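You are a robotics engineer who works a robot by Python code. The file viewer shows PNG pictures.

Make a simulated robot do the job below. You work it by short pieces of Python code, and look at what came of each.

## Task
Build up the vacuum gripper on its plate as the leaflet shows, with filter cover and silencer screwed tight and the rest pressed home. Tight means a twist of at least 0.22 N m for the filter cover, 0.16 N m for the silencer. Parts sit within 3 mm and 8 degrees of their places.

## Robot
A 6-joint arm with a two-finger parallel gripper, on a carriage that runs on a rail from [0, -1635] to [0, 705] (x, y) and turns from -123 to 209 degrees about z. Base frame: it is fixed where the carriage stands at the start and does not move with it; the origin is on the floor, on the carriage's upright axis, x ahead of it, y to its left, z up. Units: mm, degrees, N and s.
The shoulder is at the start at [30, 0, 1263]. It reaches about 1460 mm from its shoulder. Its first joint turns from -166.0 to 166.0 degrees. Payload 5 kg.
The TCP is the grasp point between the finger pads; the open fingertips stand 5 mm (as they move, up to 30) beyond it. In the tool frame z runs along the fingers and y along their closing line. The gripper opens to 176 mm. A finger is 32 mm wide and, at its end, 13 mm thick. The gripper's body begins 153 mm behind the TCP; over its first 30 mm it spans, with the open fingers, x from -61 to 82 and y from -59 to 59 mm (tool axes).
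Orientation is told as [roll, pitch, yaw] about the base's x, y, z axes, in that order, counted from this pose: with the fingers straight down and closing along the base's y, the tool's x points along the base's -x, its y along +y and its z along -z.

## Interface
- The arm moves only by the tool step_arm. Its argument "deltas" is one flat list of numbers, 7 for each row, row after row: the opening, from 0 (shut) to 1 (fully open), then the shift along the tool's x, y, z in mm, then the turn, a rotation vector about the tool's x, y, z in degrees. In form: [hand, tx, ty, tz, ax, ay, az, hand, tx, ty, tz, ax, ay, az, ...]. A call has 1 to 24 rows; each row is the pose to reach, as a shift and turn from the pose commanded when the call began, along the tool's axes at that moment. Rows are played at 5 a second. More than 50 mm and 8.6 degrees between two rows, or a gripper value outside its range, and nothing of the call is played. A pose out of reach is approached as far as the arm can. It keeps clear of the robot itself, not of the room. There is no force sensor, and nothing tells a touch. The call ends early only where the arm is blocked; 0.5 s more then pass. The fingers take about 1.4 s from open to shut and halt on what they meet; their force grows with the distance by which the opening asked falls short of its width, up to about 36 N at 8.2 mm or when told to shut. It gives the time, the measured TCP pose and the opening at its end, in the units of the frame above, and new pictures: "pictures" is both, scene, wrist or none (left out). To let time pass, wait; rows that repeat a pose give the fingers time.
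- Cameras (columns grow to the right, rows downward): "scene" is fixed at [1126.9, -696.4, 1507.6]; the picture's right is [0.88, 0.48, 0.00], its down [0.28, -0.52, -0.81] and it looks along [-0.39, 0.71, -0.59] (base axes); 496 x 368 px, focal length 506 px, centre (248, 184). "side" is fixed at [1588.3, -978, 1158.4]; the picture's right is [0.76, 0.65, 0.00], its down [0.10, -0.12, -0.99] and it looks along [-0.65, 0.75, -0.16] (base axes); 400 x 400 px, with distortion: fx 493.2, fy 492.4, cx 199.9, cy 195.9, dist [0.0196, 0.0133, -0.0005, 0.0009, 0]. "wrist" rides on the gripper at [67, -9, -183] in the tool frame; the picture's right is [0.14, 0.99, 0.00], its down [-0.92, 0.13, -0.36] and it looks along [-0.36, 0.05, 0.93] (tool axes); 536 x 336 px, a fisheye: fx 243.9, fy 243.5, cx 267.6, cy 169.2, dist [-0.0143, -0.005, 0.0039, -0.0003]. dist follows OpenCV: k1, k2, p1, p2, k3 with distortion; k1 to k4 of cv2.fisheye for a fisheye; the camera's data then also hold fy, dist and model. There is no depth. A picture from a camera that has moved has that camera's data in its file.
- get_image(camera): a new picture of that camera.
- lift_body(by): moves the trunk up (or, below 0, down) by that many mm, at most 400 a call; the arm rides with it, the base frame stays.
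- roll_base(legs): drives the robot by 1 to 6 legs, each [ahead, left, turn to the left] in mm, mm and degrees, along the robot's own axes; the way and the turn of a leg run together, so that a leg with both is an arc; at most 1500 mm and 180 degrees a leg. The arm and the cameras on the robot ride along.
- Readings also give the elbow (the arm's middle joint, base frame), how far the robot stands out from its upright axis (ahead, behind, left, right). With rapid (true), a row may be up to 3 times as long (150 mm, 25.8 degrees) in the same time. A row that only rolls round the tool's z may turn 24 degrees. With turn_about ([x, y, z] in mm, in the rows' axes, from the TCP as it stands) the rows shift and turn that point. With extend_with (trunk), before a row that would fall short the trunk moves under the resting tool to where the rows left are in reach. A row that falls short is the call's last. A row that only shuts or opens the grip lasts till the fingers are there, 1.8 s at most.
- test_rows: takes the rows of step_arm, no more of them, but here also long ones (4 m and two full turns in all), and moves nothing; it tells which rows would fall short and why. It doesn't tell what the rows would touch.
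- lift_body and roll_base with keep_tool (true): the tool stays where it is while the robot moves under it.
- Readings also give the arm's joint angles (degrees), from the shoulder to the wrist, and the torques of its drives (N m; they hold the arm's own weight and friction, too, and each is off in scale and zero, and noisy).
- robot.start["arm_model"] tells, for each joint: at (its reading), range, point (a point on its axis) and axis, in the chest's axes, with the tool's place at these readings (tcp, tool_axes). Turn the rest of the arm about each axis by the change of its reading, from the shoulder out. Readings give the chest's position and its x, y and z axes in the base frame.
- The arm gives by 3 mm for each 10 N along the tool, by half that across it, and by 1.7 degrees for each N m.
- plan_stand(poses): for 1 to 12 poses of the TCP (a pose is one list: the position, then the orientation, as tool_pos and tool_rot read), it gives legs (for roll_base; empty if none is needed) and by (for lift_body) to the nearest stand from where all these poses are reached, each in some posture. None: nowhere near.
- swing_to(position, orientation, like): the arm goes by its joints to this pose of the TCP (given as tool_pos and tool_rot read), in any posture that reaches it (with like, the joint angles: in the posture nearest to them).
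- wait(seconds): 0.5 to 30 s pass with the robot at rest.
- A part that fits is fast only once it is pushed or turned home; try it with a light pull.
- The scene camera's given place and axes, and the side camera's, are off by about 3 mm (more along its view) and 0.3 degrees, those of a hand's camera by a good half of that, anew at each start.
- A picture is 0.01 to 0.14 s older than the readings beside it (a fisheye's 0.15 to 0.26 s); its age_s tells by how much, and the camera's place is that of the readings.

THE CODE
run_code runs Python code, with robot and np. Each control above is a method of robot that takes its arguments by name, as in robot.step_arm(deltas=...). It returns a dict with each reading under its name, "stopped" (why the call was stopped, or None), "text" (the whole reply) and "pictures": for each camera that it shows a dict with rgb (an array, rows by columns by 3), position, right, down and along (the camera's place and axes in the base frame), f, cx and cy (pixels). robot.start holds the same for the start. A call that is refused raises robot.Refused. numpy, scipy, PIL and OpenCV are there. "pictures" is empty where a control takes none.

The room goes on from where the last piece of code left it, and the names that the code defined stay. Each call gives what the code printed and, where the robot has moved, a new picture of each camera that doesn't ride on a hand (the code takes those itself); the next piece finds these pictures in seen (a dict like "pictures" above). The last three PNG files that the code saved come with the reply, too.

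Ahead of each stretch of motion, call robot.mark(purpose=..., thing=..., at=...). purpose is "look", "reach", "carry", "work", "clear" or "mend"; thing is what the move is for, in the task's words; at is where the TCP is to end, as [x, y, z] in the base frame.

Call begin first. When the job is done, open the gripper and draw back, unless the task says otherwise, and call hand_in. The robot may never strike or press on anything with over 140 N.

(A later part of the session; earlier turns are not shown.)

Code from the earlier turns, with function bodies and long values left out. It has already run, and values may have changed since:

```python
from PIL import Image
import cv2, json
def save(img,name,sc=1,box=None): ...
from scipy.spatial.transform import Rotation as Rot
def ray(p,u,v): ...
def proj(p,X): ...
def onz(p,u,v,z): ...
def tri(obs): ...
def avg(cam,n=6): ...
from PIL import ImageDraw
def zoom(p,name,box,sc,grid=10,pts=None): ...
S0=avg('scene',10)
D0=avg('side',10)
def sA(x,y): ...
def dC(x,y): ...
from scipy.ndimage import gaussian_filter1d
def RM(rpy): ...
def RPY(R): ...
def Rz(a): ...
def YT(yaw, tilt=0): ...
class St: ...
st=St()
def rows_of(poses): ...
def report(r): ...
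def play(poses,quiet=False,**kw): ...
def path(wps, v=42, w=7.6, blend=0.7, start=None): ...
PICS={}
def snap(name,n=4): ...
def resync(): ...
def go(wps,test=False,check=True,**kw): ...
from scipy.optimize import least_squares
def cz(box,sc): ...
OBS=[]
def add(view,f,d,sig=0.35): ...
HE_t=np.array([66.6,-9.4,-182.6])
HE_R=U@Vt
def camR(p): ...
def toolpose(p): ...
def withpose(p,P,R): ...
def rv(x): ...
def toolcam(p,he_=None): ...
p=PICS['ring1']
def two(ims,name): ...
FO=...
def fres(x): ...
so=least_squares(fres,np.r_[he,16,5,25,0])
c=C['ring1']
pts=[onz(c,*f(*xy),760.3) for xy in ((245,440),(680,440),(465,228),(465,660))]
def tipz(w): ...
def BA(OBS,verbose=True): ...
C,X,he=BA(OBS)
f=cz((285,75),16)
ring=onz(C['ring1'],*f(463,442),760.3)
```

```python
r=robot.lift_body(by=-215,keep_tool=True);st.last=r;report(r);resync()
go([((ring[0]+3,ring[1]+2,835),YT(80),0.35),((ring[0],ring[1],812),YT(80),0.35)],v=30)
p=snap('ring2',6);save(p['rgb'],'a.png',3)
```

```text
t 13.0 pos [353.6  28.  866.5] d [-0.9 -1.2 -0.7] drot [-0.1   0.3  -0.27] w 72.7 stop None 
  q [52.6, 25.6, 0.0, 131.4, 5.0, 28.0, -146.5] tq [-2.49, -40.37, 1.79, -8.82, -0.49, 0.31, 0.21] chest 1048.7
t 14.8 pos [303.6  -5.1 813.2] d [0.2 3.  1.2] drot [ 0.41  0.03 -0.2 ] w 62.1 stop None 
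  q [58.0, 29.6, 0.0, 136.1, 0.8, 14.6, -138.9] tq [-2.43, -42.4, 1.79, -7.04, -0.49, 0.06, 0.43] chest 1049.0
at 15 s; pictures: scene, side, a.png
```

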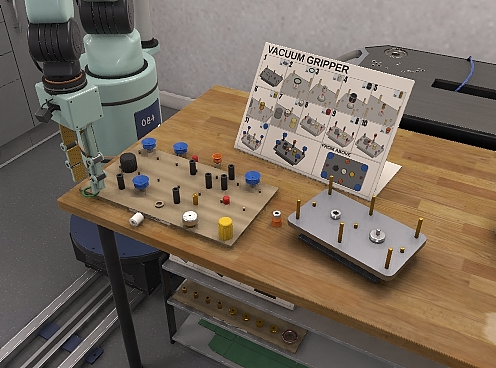

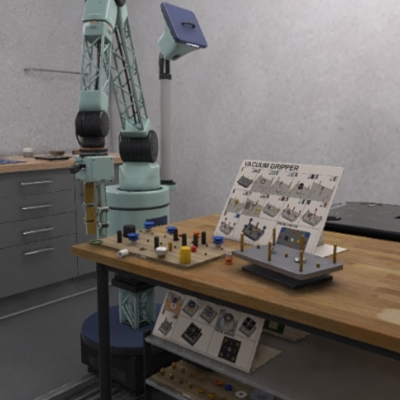

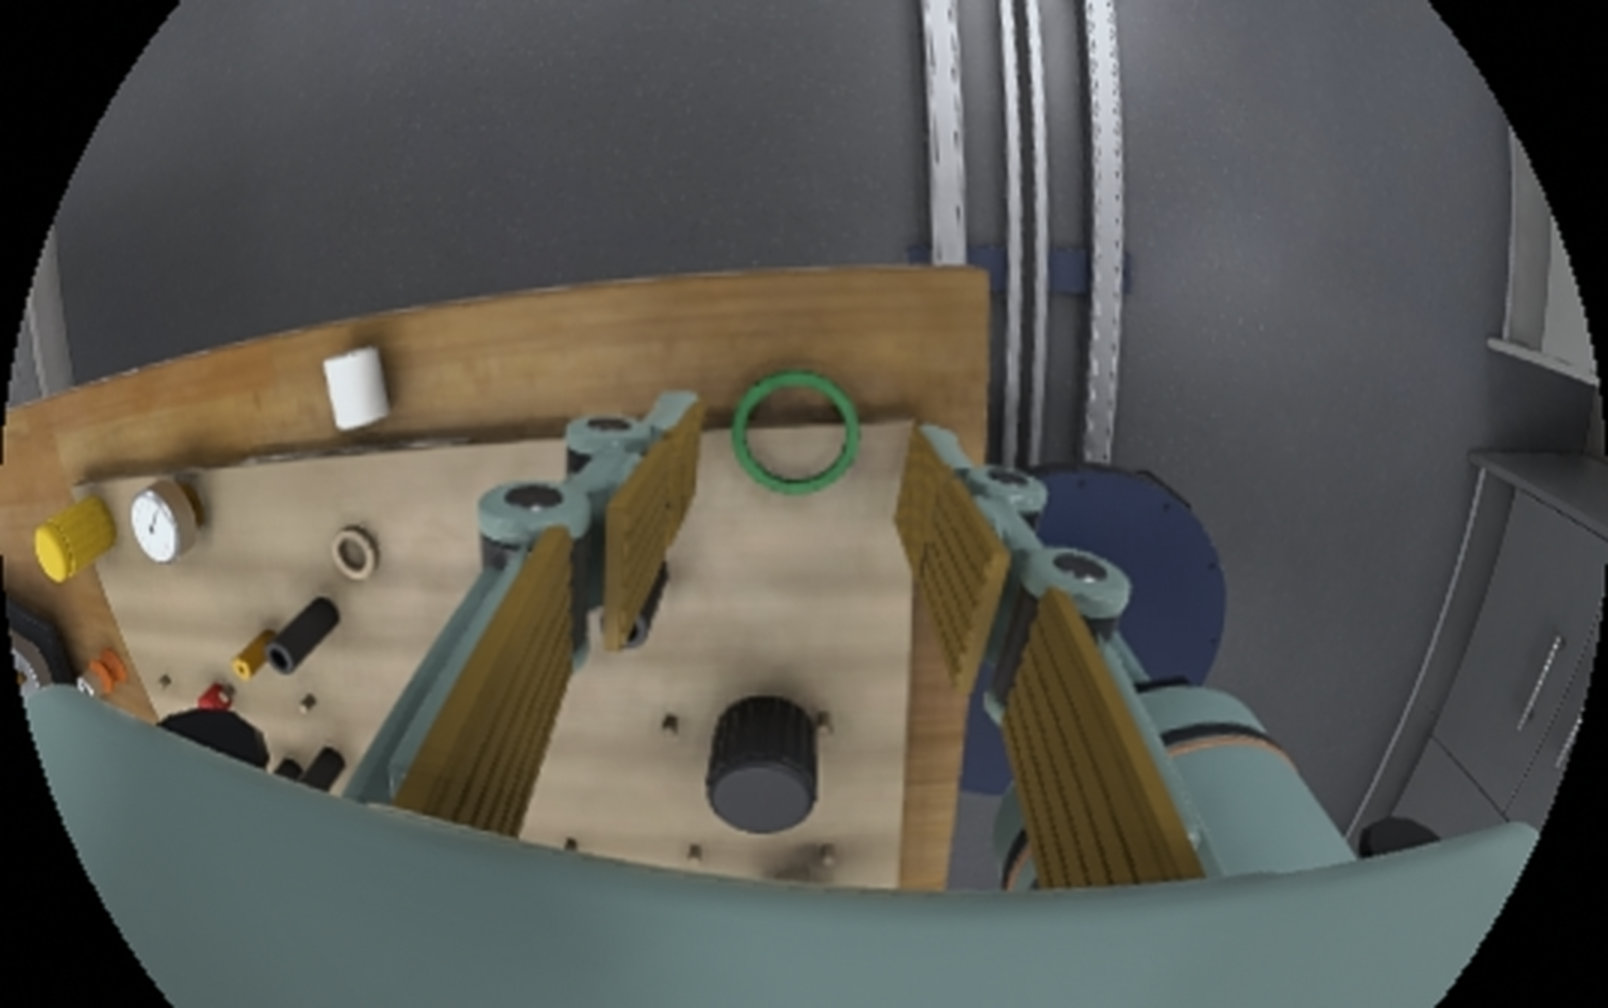

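```python
def fitcirc(P,w=None):
    w=np.ones(len(P)) if w is None else w
    x0=np.r_[np.average(P,0,w),20]
    return least_squares(lambda x:np.sqrt(w)*(np.hypot(*(P-x[:2]).T)-x[2]),x0).x
def greenring(c,z,near,rad=30):
    im=c['rgb'].astype(float);g=(im[...,1]-im[...,0])/(im.sum(2)+30)
    u0,v0=proj(c,[*near[:2],z]);vs,us=np.nonzero(g>0.05);k=np.hypot(us-u0,vs-v0)<rad;us,vs=us[k],vs[k]
    P=np.array([onz(c,u,v,z)[:2] for u,v in zip(us,vs)]);return fitcirc(P,g[vs,us]-.05)
def camof(name):
    p=PICS[name];P,R=toolpose(p);return withpose(p,P+R@(HE_t+he[:3]),R@rv(he[3:])@HE_R)
for n in('ring1','ring2'):
    c=camof(n);x=greenring(c,760.5,ring);print(n,x.round(2));OBS.append((n,'ring',proj(c,[*x[:2],760.5]),0.2))
OBS.append(('scene','ring',np.array([90.2,190.8]),.5))
add('ring2',cz((0,0),3),dict(gauge=(153,523),yel=(52,553),noz=(241,668),sp2=(281,657),cover=(761,799),tNL=(915,420),tNR=(73,486),wash=(353,553)),0.5)
C,X,he=BA(OBS)
for n in('ring1','ring2'):
    print([greenring(C[n],z,ring).round(2) for z in (758,760.5,763)])
print(toolpose(PICS['ring2'])[0])
```

```text
ring1 [303.4   -8.06  18.94]
ring2 [305.44  -8.08  19.01]
HE [ 0.93  1.02 -0.97  0.09 -0.26  0.02  0.18 -1.22 -0.82  0.46] sd [0.49 0.43 0.89 0.09 0.11 0.07 0.15 0.85 1.05 0.3 ]
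a [ 0.64  0.51 -0.12  0.02 -0.07 -0.03] rms 0.2
leaf [-0.43 -0.75 -0.18 -0.02  0.04 -0.01] rms 0.22
ring1 [ 0.23 -0.03  0.23  0.02 -0.06  0.12] rms 0.12
ring2 [-0.37  0.29  0.04 -0.   -0.01 -0.02] rms 0.34
scene [-0.86 -3.14  2.24 -0.16  0.26 -0.24] rms 0.17
side [ 0.22 -0.79 -0.91 -0.05  0.38 -0.17] rms 0.18
LF [841.2 216.4 847.3]; LN [811.6  98.8 847.3]; MF [947.9 189.  847.1]; MN [918.5  71.3 847.4]; RF [1054.6  160.6  846.2]; RN [1024.7   43.4  847.3]; b1 [317.4 211.4 787.9]; b2 [395.7 247.8 775. ]; b4 [643.3 203.6 786.2]; cover [323.1 118.5 798.8]; gauge [590.1   5.1 788.3]; nC [932.8 129.6 807. ]; nL [825.6 157.6 806.7]; nR [1039.3  102.4  806.5]; noz [558.3  74.4 789.5]; o2 [510.7 252.9 776.6]; oinv [754.1 113.8 780.1]; red1 [621.2 111.7 778.4]; red2 [445.7 242.5 764.4]; ring [304.9  -9.1 765.4]; sp1 [360.8  41.2 801.8]; sp2 [514.9  58.7 801.3]; sp3 [550.1 147.  800.9]; sp4 [587.4 159.8 800.8]; sp5 [581.3 205.9 800.4]; sp6 [483.  177.9 800.6]; tFR [704.8 230.3 756.1]; tNL [264.8 -10.6 759.4]; tNR [704.8 -10.8 759.9]; wash [485.3  28.7 766.7]; yel [679.4  10.6 802.7]; 
[array([303.24,  -7.75,  19.13]), array([303.78,  -8.17,  18.96]), array([304.32,  -8.6 ,  18.79])]
[array([305.14,  -7.06,  19.23]), array([305.08,  -7.78,  19.03]), array([305.02,  -8.49,  18.83])]
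[303.4751292   -6.10083821 812.60994654]
at 15 s; pictures: none, as the robot has not moved
```

```python
EST=[]
def note_pose(P,R,w=1.): EST.append([st.p.copy(),st.R.copy(),np.array(P,float),R,w])
def recal(verbose=True):
    # the robot's own aim differs from my book-keeping by one rigid transform: fit it, with weight on recent readings
    c=st.p.copy();n=len(EST);ws=np.array([e[4]*0.85**(n-1-i) for i,e in enumerate(EST)])
    def res(x):
        Q=rv(x[3:]);r=[]
        for e,w in zip(EST,ws):
            r+=[np.sqrt(w)*(Q@(e[0]-c)+c+x[:3]-e[2])/.8,np.sqrt(w)*Rot.from_matrix(Q@e[1]@e[3].T).as_rotvec(degrees=True)/.15]
        return np.concatenate(r)
    x=least_squares(res,np.zeros(6)).x;Q=rv(x[3:])
    for e in EST: e[0]=Q@(e[0]-c)+c+x[:3];e[1]=Q@e[1]
    st.p=c+x[:3];st.R=Q@st.R
    if verbose: print('recal',x.round(2))
def camtool(c):
    R=camR(c)@(rv(he[3:])@HE_R).T;return c['position']-R@(HE_t+he[:3]),R
note_pose(*camtool(C['ring2']),2);recal()
ring=np.r_[greenring(C['ring2'],761,ring)[:2],761]
go([((ring[0],ring[1],788.2),YT(80),0.31)],v=14,blend=.5)
p=snap('ring3',4);print(toolpose(p)[0]);print(greenring(camof('ring3'),761,ring))
zoom(p,'a.png',(190,100,350,220),7)
zoom(avg('side',6),'b.png',(70,205,150,265),12)
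```

```text
recal [-0.32  2.26  0.65  0.29  0.01 -0.3 ]
t 15.7 pos [304.9  -8.1 791.5] d [-0.2 -0.2  3.3] drot [ 0.3  -0.05  0.2 ] w 55.2 stop None 
  q [57.9, 32.0, 0.0, 136.2, 0.6, 12.1, -139.2] tq [-0.96, -34.38, 2.9, -6.08, 0.11, -0.09, 0.17] chest 1049.2
[305.0457188   -9.00546225 791.30075695]
[305.06034971 -10.25764616  18.68010951]
at 16 s; pictures: scene, side, a.png, b.png
```

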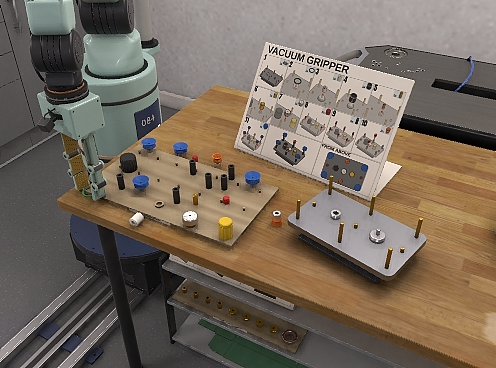

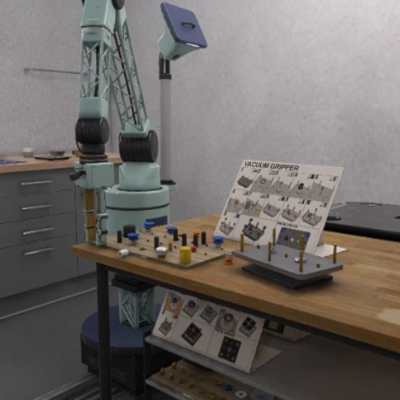

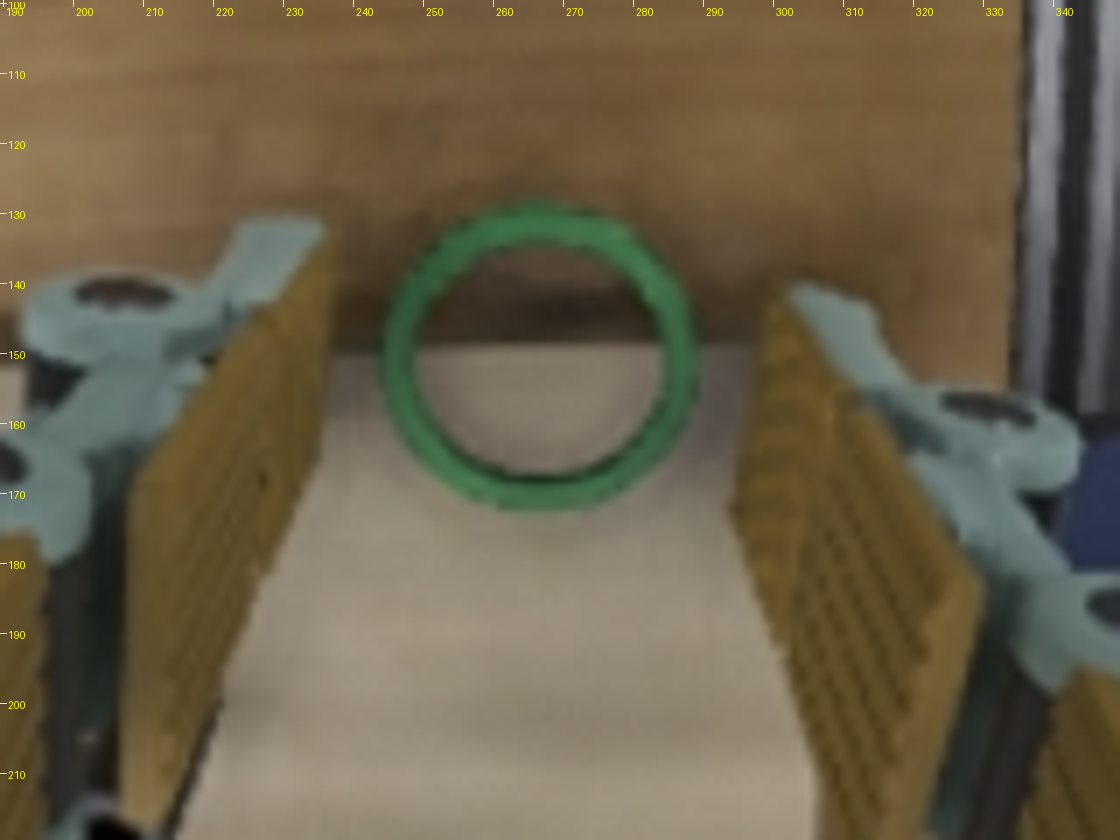

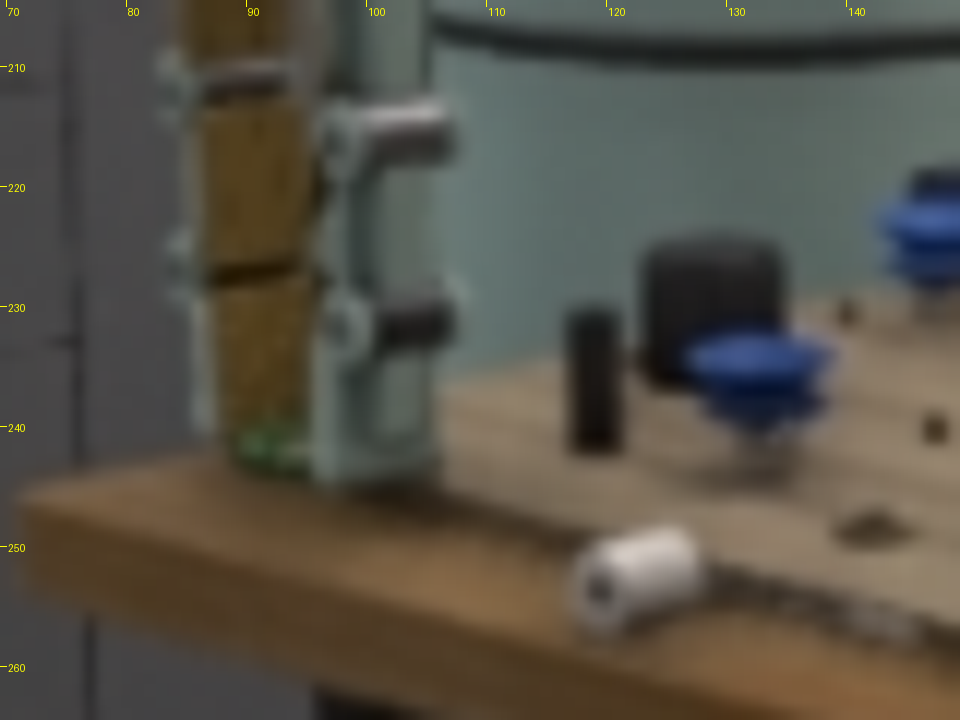

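```python
def hold(h,n=2,dz=0):
    return play([(st.p+np.array([0,0,dz]),st.R,h)]*n)
R=st.R.copy();p0=st.p+np.array([0,0,2.6])
play([(p0,R,48/176),(p0,R,42/176),(p0,R,36.5/176),(p0,R,36.5/176),(p0,R,36.5/176)])
p=snap('ring4',4)
robot.mark(purpose='carry',thing='O-ring',at=[986,116,830])
go([(p0+[0,0,45],None,None)],v=20,blend=.5)
q=snap('ring5',4)
two([zoom(p,None,(210,110,330,200),6),zoom(q,None,(210,110,330,200),6)],'a.png')
```

```text
t 17.5 pos [304.8  -7.9 791.5] d [-0.3  0.   0.7] drot [-0.  -0.   0.4] w 41.3 stop None 
  q [57.9, 31.9, 0.0, 136.3, 0.2, 11.8, -138.9] tq [-0.42, -37.06, 2.5, -5.61, -0.3, -0.02, 0.18] chest 1049.0
t 18.7 pos [305.3  -8.1 834.8] d [ 0.2 -0.2 -1. ] drot [-0.21 -0.06  0.3 ] w 41.3 stop None 
  q [57.8, 27.3, 0.0, 135.5, -0.1, 17.0, -138.3] tq [-0.55, -38.47, 2.17, -7.38, -0.35, 0.16, 0.43] chest 1049.0
at 19 s; pictures: scene, side, a.png
```

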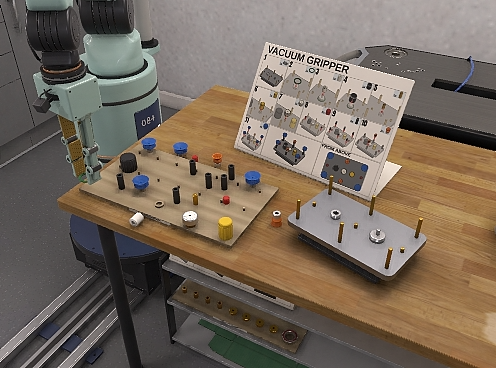

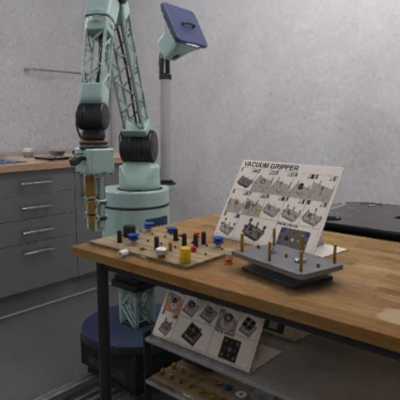

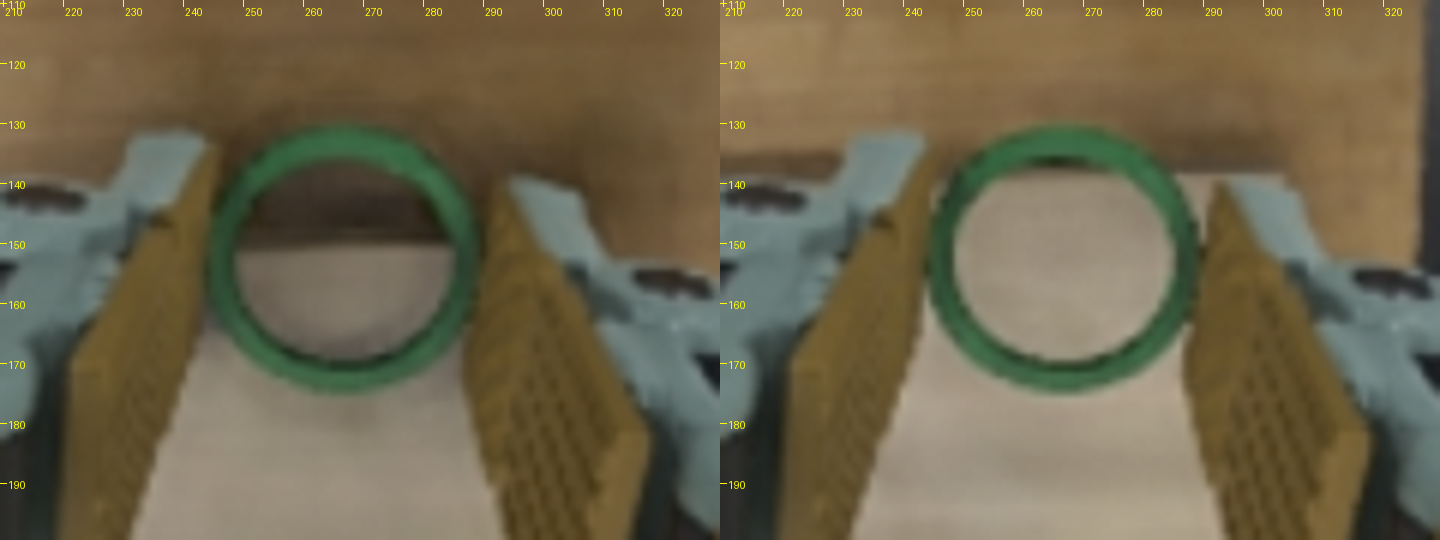

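```python
def meas_note(name=None):
    if name: note_pose(*toolpose(PICS[name]),2)
    else: note_pose(st.last['tool_pos'],RM(st.last['tool_rot']),1)
meas_note('ring5');recal()
YP=-14.5
go([((400,10,892),YT(65),None),((984,116,897),YT(YP),None)])
p=snap('pl1',8);meas_note('pl1');recal()
save(p['rgb'],'a.png',3)
```

```text
recal [ 0.45 -0.29 -0.31 -0.12 -0.06  0.17]
t 23.3 pos [984.9 118.8 897.6] d [0.9 2.8 0.6] drot [-0.17 -0.27  0.2 ] w 41.3 stop None 
  q [18.0, 54.9, 0.0, 59.6, -0.1, 65.2, -3.9] tq [-2.29, -74.31, -0.05, -20.86, -0.8, 0.05, 0.32] chest 1049.0
recal [ 0.07  1.68  0.18 -0.07 -0.04  0.11]
at 23 s; pictures: scene, side, a.png
```

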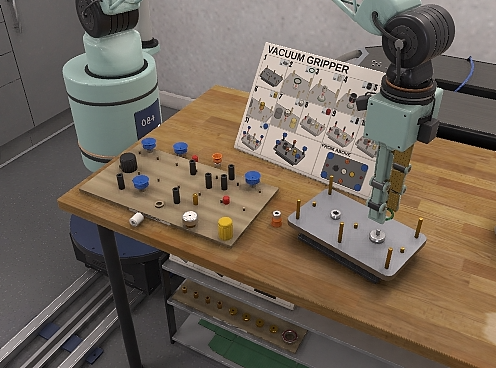

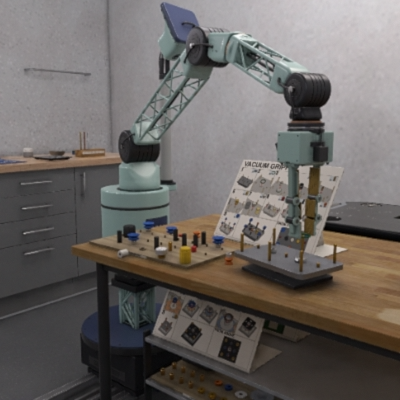

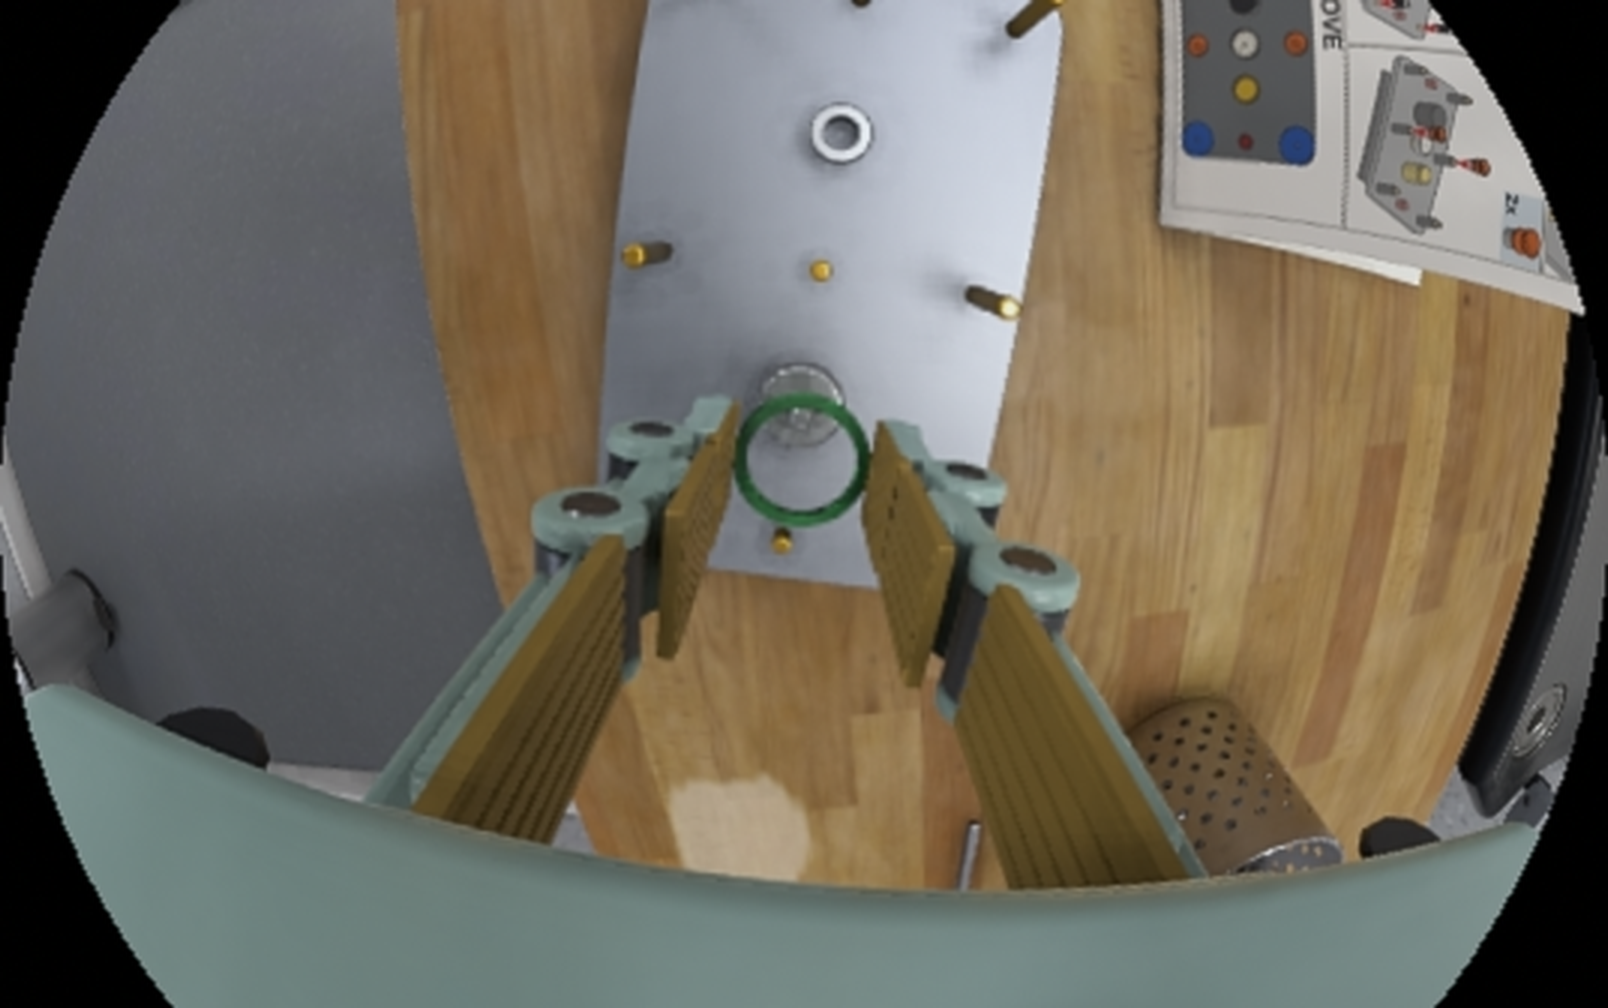

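```python
p=PICS['pl1']
zoom(p,'a.png',(200,25,350,195),8)
S1=avg('scene',8)
zoom(S1,'b.png',(320,195,410,260),14,5)
```

```text
at 23 s; pictures: a.png, b.png
```

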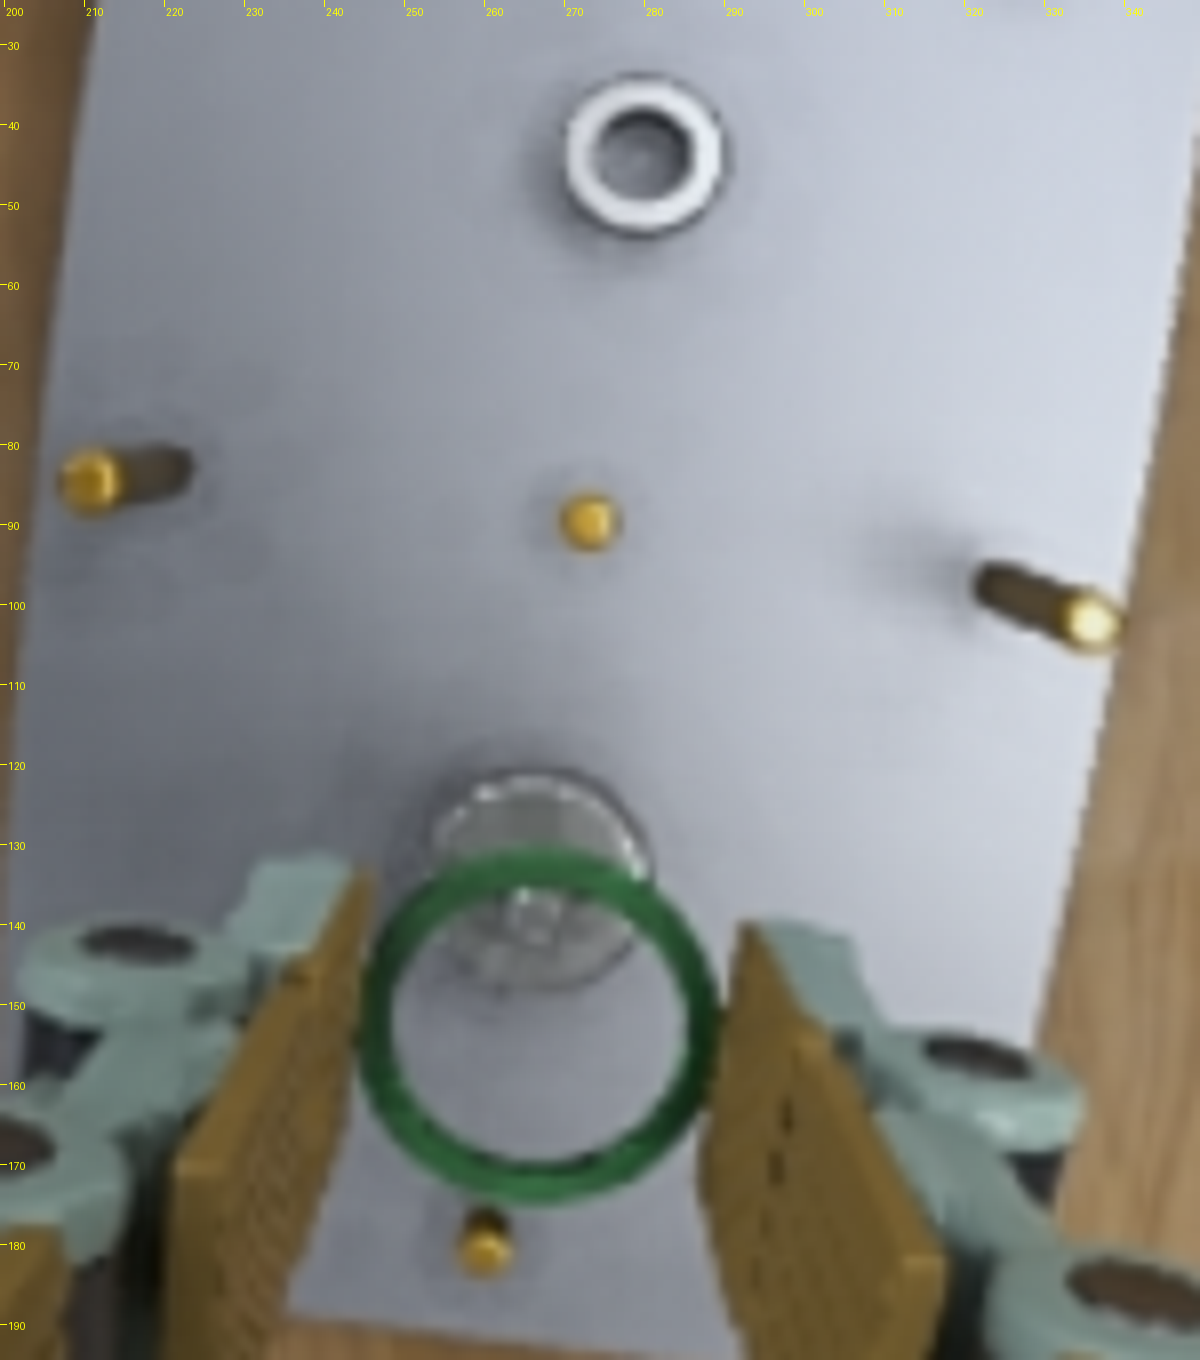

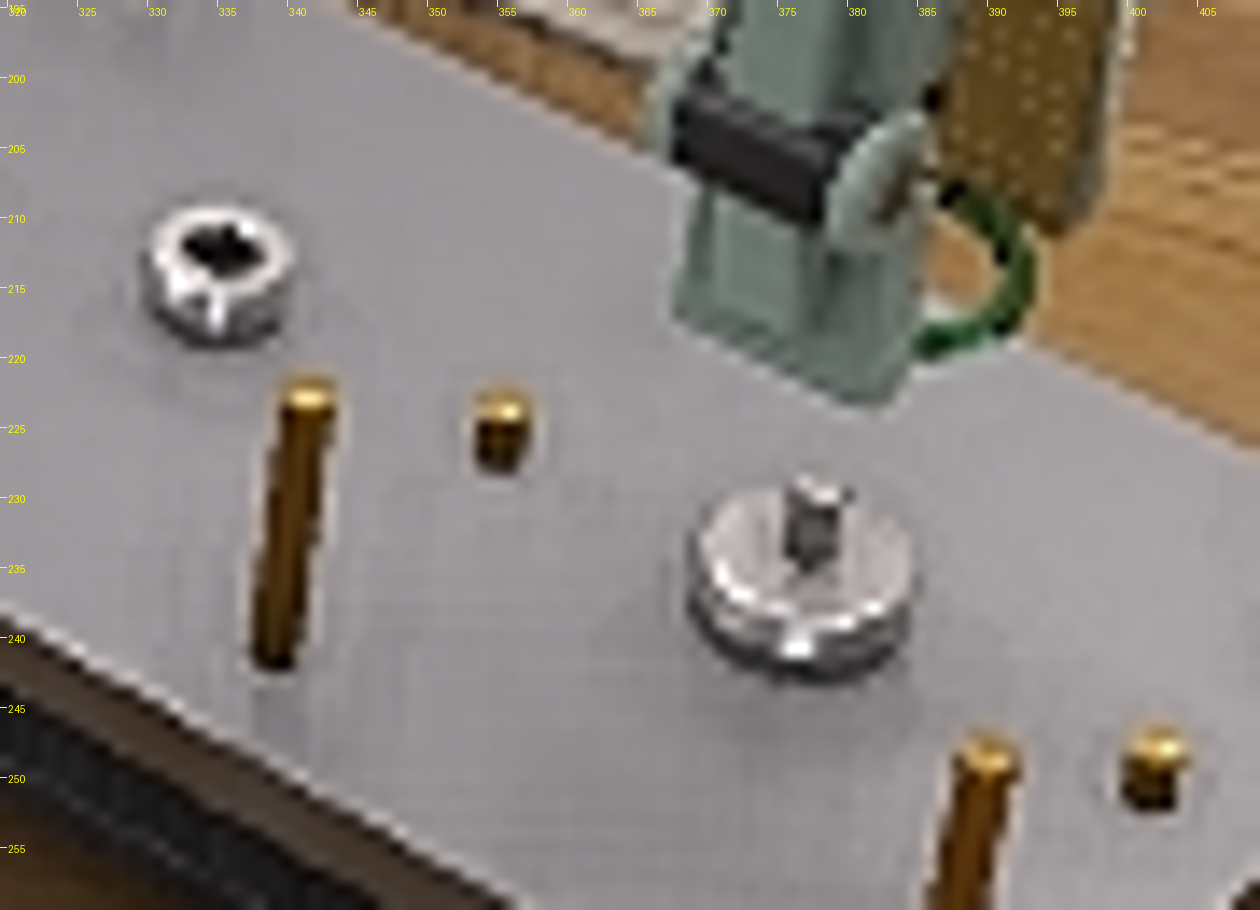

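```python
add('pl1',cz((200,25),8),dict(sb=(643,155),nC=(590,521),MN=(91,484),MF=(1093,620),MNb=(170,469),MFb=(998,586),nR=(485,1249),pin=(535,914)),0.25)
add('scene',cz((320,195),14),dict(sb=(221,248),pin=(815,490),MNb=(273,657)),0.35)
add('scene',cz((265,165),8),dict(MFb=(846,395)),0.35)
add('side',cz((205,150),8),dict(MNb=(515,882)),0.5)
add('a',cz((0,0),2.5),dict(sb=(863,514),pin=(804,617)),0.6)
C,X,he=BA(OBS)
cen=np.mean([X[k] for k in('MN','MF','nC')],0);ax=X['nR']-X['nL'];ang=np.degrees(np.arctan2(ax[1],ax[0]));print(cen,ang)
for k in('LN','LF','MN','MF','RN','RF','nL','sb','nC','pin','nR','MNb','MFb'): print(k,(Rz(-ang)@(X[k]-[cen[0],cen[1],0])).round(1))
tc=toolcam(PICS['pl1'])
for z in (26,28,30): print(z,greenring(tc,z,[0,0],27))
print(camtool(C['pl1'])[0],st.p)
```

```text
HE [ 0.95  0.86 -0.54  0.06 -0.31 -0.03  0.16 -1.18 -0.98  0.34] sd [0.49 0.4  0.78 0.09 0.1  0.06 0.15 0.83 1.05 0.28]
a [ 0.26  0.87  0.02  0.04 -0.06 -0.01] rms 0.33
leaf [-0.63 -0.61 -0.21 -0.02  0.06 -0.01] rms 0.24
pl1 [ 0.45 -0.3  -0.24 -0.01 -0.   -0.01] rms 0.07
ring1 [ 0.27 -0.05  0.29  0.02 -0.08  0.13] rms 0.13
ring2 [-0.33  0.29  0.13 -0.   -0.02 -0.01] rms 0.35
scene [-2.06 -2.37  1.94 -0.12  0.17 -0.2 ] rms 0.19
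side [-0.45 -0.54 -0.99  0.02  0.31 -0.16] rms 0.2
LF [840.6 216.8 847.8]; LN [811.1  99.2 847.6]; MF [946.6 189.8 847.7]; MFb [947.  189.2 797.3]; MN [917.3  71.9 847.9]; MNb [917.1  71.9 797.7]; RF [1053.9  161.5  846.7]; RN [1024.    44.3  847.8]; b1 [317.3 211.6 787.7]; b2 [395.5 248.1 774.8]; b4 [642.9 203.9 786.3]; cover [323.  118.6 798.6]; gauge [590.    5.5 788.2]; nC [932.  130.7 807.2]; nL [825.  158.1 807.1]; nR [1039.   103.2  807.3]; noz [558.1  74.7 789.5]; o2 [510.1 253.7 775.6]; oinv [753.7 114.3 780.2]; pin [983.4 117.3 821.7]; red1 [620.9 112.  778.5]; red2 [445.2 243.  763.9]; ring [305.   -8.9 765. ]; sb [881.4 143.3 809.6]; sp1 [360.8  41.4 801.6]; sp2 [514.7  59.  801.2]; sp3 [549.9 147.2 800.9]; sp4 [587.1 160.1 800.8]; sp5 [580.9 206.1 800.5]; sp6 [482.8 178.  800.6]; tFR [704.4 230.6 756.5]; tNL [264.8 -10.4 758.8]; tNR [704.6 -10.3 759.9]; wash [485.2  29.  766.6]; yel [679.2  11.1 802.7]; 
[931.96649207 130.76970883 834.2342665 ] -14.378590372390931
LN [-109.3  -60.6  847.6]
LF [-109.9   60.6  847.8]
MN [  0.4 -60.7 847.9]
MF [ -0.5  60.8 847.7]
RN [110.6 -60.9 847.8]
RF [110.5  60.  846.7]
nL [-110.3   -0.1  807.1]
sb [-52.1  -0.4 809.6]
nC [  0.   -0.1 807.2]
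pin [ 53.2  -0.3 821.7]
nR [110.6  -0.1 807.3]
MNb [  0.2 -60.7 797.7]
MFb [  0.   60.4 797.3]
26 [ 0.67294911 -0.02454761 18.69209479]
28 [ 0.03342254  0.05690995 18.87084597]
30 [-0.60610406  0.13836752 19.04959715]
[985.07947412 117.86068478 896.77675814] [984.07481434 117.67756168 897.17568466]
at 23 s; pictures: none, as the robot has not moved
```

```python
PC=np.array([932.0,130.7,0]);PA=-14.4;PZ=797.5;YP=PA
def PW(u,v,z): return PC+Rz(PA)@np.array([u,v,z],float)
UV=dict(LN=(-110.2,-60.6),LF=(-110.2,60.6),MN=(0,-60.6),MF=(0,60.6),RN=(110.2,-60.6),RF=(110.2,60.6),nL=(-110.2,0),nC=(0,0),nR=(110.2,0),sb=(-52.8,0),fb=(52.8,0))
EST[-1][2],EST[-1][3]=camtool(C['pl1']);recal()
go([(PW(52.8,0,845),YT(YP),None)],v=20,blend=.5)
p=snap('pl2',8);meas_note('pl2')
zoom(p,'a.png',(190,20,360,200),7)
```

```text
recal [ 0.21 -0.24 -0.19 -0.    0.01 -0.02]
t 24.8 pos [983.5 118.1 844.1] d [ 0.4  0.5 -0.9] drot [-0.17 -0.27  0.1 ] w 41.3 stop None 
  q [18.1, 57.0, 0.0, 61.8, -0.1, 61.1, -4.0] tq [-1.74, -74.39, 0.78, -18.42, -0.54, -0.01, 0.48] chest 1049.0
at 25 s; pictures: scene, side, a.png
```

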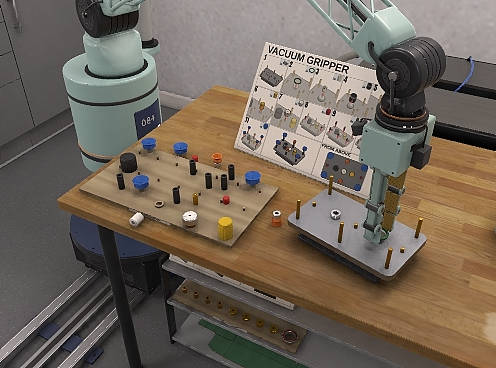

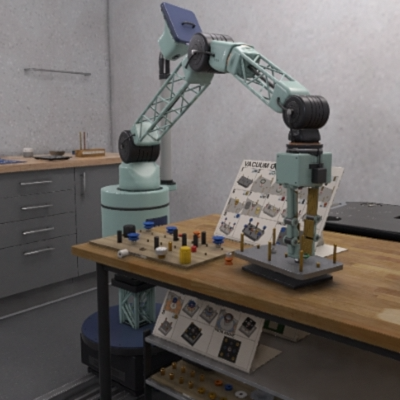

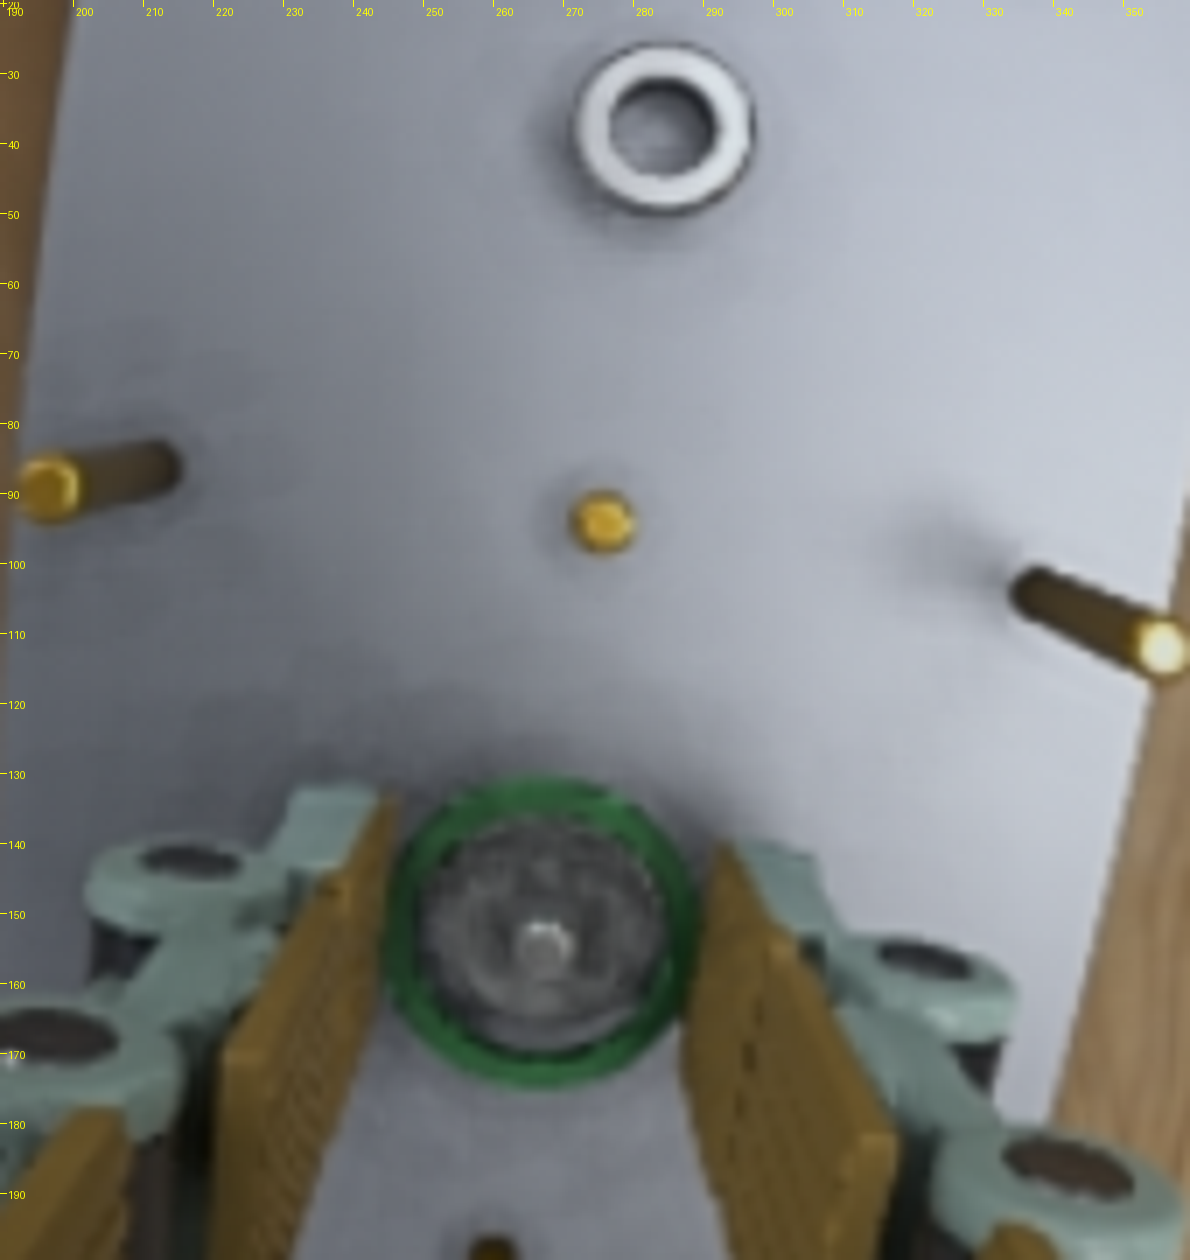

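```python
from scipy.ndimage import map_coordinates, gaussian_filter
def unit(v): v=np.asarray(v,float);return v/np.linalg.norm(v,axis=-1,keepdims=True)
def basis(ax):
    ax=unit(ax);e1=unit(np.cross(ax,[0.3,0.9,0.1]));return e1,np.cross(ax,e1)
def cyl(O,B,h,r,ax=(0,0,1),ends='bt',sides=True,inner=False,step=1.0):
    # outline of a cylinder seen from O: points and tangents
    B=np.asarray(B,float);ax=unit(ax);d=O-B;da=d@ax;dr=d-da*ax;D=np.linalg.norm(dr);e1=dr/D;e2=np.cross(ax,e1)
    a0=np.arccos(r/D) if D>r*1.05 else 0.;P=[];T=[]
    def arc(z,a,b):
        n=max(2,int((b-a)*r/step));t=a+(b-a)*(np.arange(n)+.5)/n
        P.append(B+z*ax+r*(np.outer(np.cos(t),e1)+np.outer(np.sin(t),e2)));T.append(np.outer(-np.sin(t),e1)+np.outer(np.cos(t),e2))
    if 't' in ends:
        if da>h: arc(h,a0,2*np.pi-a0) if not inner else arc(h,0,2*np.pi)
        else: arc(h,-a0,a0)
    if 'b' in ends and a0>0:
        arc(0,-a0,a0) if da>0 else arc(0,a0,2*np.pi-a0)
    if sides and a0>0:
        n=max(1,int(h*min(1,D/np.linalg.norm(d))/step));z=(np.arange(n)+.5)*h/n
        for sg in(1,-1):
            P.append(B+np.outer(z,ax)+r*(np.cos(a0)*e1+sg*np.sin(a0)*e2));T.append(np.tile(ax,(n,1)))
    if not P: return np.zeros((0,3)),np.zeros((0,3))
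    return np.concatenate(P),np.concatenate(T)
def circ(Cc,r,ax=(0,0,1),step=1.):
    e1,e2=basis(ax);n=max(8,int(2*np.pi*r/step));t=np.arange(n)*2*np.pi/n
    return np.asarray(Cc,float)+r*(np.outer(np.cos(t),e1)+np.outer(np.sin(t),e2)),np.outer(-np.sin(t),e1)+np.outer(np.cos(t),e2)
def normals(c,P,T):
    uv=proj(c,P);t=unit(proj(c,P+.2*T)-uv+1e-9);return uv,np.stack([-t[:,1],t[:,0]],1)
def edges(c,uv,n,R=2.5):
    if 'g' not in c or c.get('gid')!=id(c['rgb']): c['g']=np.sqrt(c['rgb'].astype(float)+8)*16;c['gid']=id(c['rgb'])
    ss=np.arange(-R-.5,R+.51,.25);t=np.stack([n[:,1],-n[:,0]],1);prof=0
    for k in(-.6,0,.6):
        Q=uv[:,None]+n[:,None]*ss[None,:,None]+k*t[:,None]
        prof=prof+np.stack([map_coordinates(c['g'][...,j],[Q[...,1],Q[...,0]],order=1,mode='nearest') for j in range(3)],-1)/3
    prof=gaussian_filter1d(prof,1.5,axis=1,mode='nearest')
    g=np.linalg.norm(prof[:,4:]-prof[:,:-4],axis=-1);s2=ss[2:-2]
    i=np.argmax(g*np.exp(-.5*(s2/(R*.9))**2),1);i=np.clip(i,1,len(s2)-2);a=np.arange(len(i))
    for _ in range(2): i=np.clip(i+(g[a,i+1]>g[a,i])*1-(g[a,i-1]>g[a,i])*1,1,len(s2)-2)
    y0,y1,y2=g[a,i-1],g[a,i],g[a,i+1];ok=(y1>=y0)&(y1>=y2)
    d=s2[i]+.25*np.clip(.5*(y0-y2)/np.minimum(y0-2*y1+y2,-1e-6),-1,1)
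    return d,np.clip((y1-6)/20,0,1)*ok
def fingermask(w,extra=None):
    tc=toolcam(PICS['a']);m=np.zeros((336,536),np.uint8);t=tipz(w)
    def hull(pts): cv2.fillConvexPoly(m,cv2.convexHull(np.round(proj(tc,np.array(pts,float))).astype(np.int32)),1)
    for sy in(1,-1):
        for xs,ys,zs in ((17.5,(w/2-1,w/2+16),(t-42,t+1)),(21,(w/2+3,w/2+31),(t-52,t-26)),(17.5,(w/2-1,w/2+24),(t-92,t-40)),(21,(w/2+4,w/2+32),(t-100,t-72))):
            hull([(a*xs,sy*y,z) for a in(1,-1) for y in ys for z in zs])
        hull([(a*19,sy*y,z) for a in(1,-1) for y,z in((w/2+4,t-90),(w/2+30,t-90),(13,-150),(45,-150))])
    if extra is not None: hull(extra)
    vv,uu=np.mgrid[:336,:536]
    m[vv>292-((uu-320)/320.)**2*70]=1;m[np.hypot(uu-267.6,vv-169.2)>258]=1;m[:3]=1
    return m
def cylhull(x,y,z0,z1,r): return [(x+r*np.cos(t),y+r*np.sin(t),z) for t in np.arange(16)*np.pi/8 for z in(z0,z1)]
def masked(m,uv):
    u=np.round(uv[:,0]).astype(int);v=np.round(uv[:,1]).astype(int);out=(u<2)|(u>=m.shape[1]-2)|(v<2)|(v>=m.shape[0]-2)
    return out|(m[np.clip(v,0,m.shape[0]-1),np.clip(u,0,m.shape[1]-1)]>0)
def occl(O,P,cyls,mg=1.5):
    # is the sight line from O to P cut by an upright cylinder (x,y,z0,z1,r)?
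    out=np.zeros(len(P),bool)
    for x,y,z0,z1,r in cyls:
        za=np.maximum(z0,P[:,2]+.01);zb=np.full(len(P),z1+mg);ok=zb>za
        A=P[:,:2]+(O[:2]-P[:,:2])*((za-P[:,2])/(O[2]-P[:,2]))[:,None];Bq=P[:,:2]+(O[:2]-P[:,:2])*((zb-P[:,2])/(O[2]-P[:,2]))[:,None]
        dd=Bq-A;t=np.clip(((np.array([x,y])-A)*dd).sum(1)/np.maximum((dd*dd).sum(1),1e-9),0,1)
        out|=ok&(np.hypot(*(A+dd*t[:,None]-[x,y]).T)<r+mg)
    return out
def efit(model,x0,sig,Rs=(4,2.5,1.5,1.5),spx=1.0):
    # model(x)-> list of (cam,P,T,keep); a model must keep its point count for small changes of x if given ref
    x=np.array(x0,float);x0=x.copy();sig=np.array(sig,float)
    for R in Rs:
        ref=x.copy();D=[]
        for c,P,T,keep in model(x,ref):
            uv,n=normals(c,P,T);d,w=edges(c,uv,n,R);D.append((uv+n*d[:,None],n,w*keep))
        def res(x):
            r=[(x-x0)/sig]
            for (c,P,T,keep),(q,n,w) in zip(model(x,ref),D):
                e=((proj(c,P)-q)*n).sum(1);k=.25*R;r.append(np.sqrt(w)*np.sign(e)*k*np.sqrt(np.log1p((e/k)**2))/spx)
            return np.concatenate(r)
        so=least_squares(res,x,method='lm',diff_step=None,max_nfev=200);x=so.x
    sd=np.sqrt(np.diag(np.linalg.inv(so.jac.T@so.jac)))
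    return x,sd,D
def show(c,uvs,name,box,sc):
    im=zoom(c,None,box,sc);d=ImageDraw.Draw(im)
    for u,v in uvs:
        x=(u-box[0]+.5)*sc;y=(v-box[1]+.5)*sc;d.ellipse([x-1,y-1,x+1,y+1],fill=(255,0,255))
    if name: im.save(name)
    return im
# plate state: upright cylinders (u,v,z0,z1,r,fit?)
PST={k:[(*UV[k],PZ,847.4,4.,1)] for k in('LN','LF','MN','MF','RN','RF')}
PST.update({k:[(*UV[k],PZ,807.0,4.,1)] for k in('nL','nC','nR')})
PST['sb']=[(*UV['sb'],PZ,809.5,11.,1)];PST['fb']=[(*UV['fb'],PZ,821,16,0)]
OUT=[130.,80.]
def platepts(O,out=None):
    cy={k:[(*PW(u,v,0)[:2],z0,z1,r) for u,v,z0,z1,r,f in L] for k,L in PST.items()};Ps=[];Ts=[];lab=[]
    for k,L in PST.items():
        for j,(u,v,z0,z1,r,f) in enumerate(L):
            if not f: continue
            P,T=cyl(O,PW(u,v,z0),z1-z0,r,ends='bt' if f==1 else 't',sides=(f==1))
            o=occl(O,P,[c for kk,LL in cy.items() for jj,c in enumerate(LL) if (kk!=k or jj>j)],1.5)
            Ps.append(P[~o]);Ts.append(T[~o]);lab+=[k]*int((~o).sum())
    a,b=OUT;allc=[c for LL in cy.values() for c in LL]
    for nm,sg,lng in(('v-',-1,1),('v+',1,1),('u-',-1,0),('u+',1,0)):
        t=np.arange(-(a if lng else b)+18,(a if lng else b)-18,4.)
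        P=np.array([PW(x,sg*b,PZ) if lng else PW(sg*a,x,PZ) for x in t]);T=np.tile(Rz(PA)@([1,0,0] if lng else [0,1,0]),(len(t),1))
        Ol=Rz(-PA)@(O-PC)
        if (Ol[1]*sg>b-3) if lng else (Ol[0]*sg>a-3): continue
        o=occl(O,P,allc,3);Ps.append(P[~o]);Ts.append(T[~o]);lab+=[nm]*int((~o).sum())
    return np.concatenate(Ps),np.concatenate(Ts),np.array(lab)
def camat(p,P,R): return withpose(p,P+R@(HE_t+he[:3]),R@rv(he[3:])@HE_R)
def locate(name,held=None,pic=None,Rs=(4,2.5,1.5,1.5)):
    p=PICS[name];P0,R0_=toolpose(p);m=fingermask(p['w'],held);c0=camat(p,P0,R0_);edges(c0,np.zeros((1,2)),np.ones((1,2)))
    P,T,lab=platepts(c0['position']);keep=~masked(m,proj(c0,P));P,T,lab=P[keep],T[keep],lab[keep]
    def model(x,ref): return [(camat(c0,P0+x[:3],rv(x[3:])@R0_),P,T,1)]
    x,sd,D=efit(model,np.zeros(6),[1.5,1.5,.8,.12,.12,.12],Rs)
    c=model(x,x)[0][0];q,n,w=D[0];e=((q-proj(c,P))*n).sum(1)
    p['loc']=(P0+x[:3],rv(x[3:])@R0_);p['cam']=c
    print(name,'fix',x.round(2),'sd',sd[:3].round(2),'tool in plate axes',(Rz(-PA)@(p['loc'][0]-PC)).round(2),'rms',np.sqrt(np.average(e**2,weights=w)).round(2),'n',int(w.sum()))
    if pic:
        cc=dict(c);cc['rgb']=(c['rgb']*(1-.25*m[...,None])).astype(np.uint8);show(cc,proj(c,P),pic,(150,0,400,230),5.5)
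    return p['loc']
locate('pl1',cylhull(0,0,24,31,22),'a.png');locate('pl2',cylhull(0,0,24,31,22),'b.png');
```

```text
pl1 fix [ 0.33  0.03 -1.   -0.01  0.02 -0.13] sd [0.22 0.26 0.4 ] tool in plate axes [ 54.41   1.05 896.02] rms 0.54 n 325
pl2 fix [ 0.84 -0.95 -0.57  0.    0.06 -0.09] sd [0.14 0.18 0.31] tool in plate axes [ 53.17  -0.47 843.36] rms 0.58 n 286
at 25 s; pictures: a.png, b.png
```

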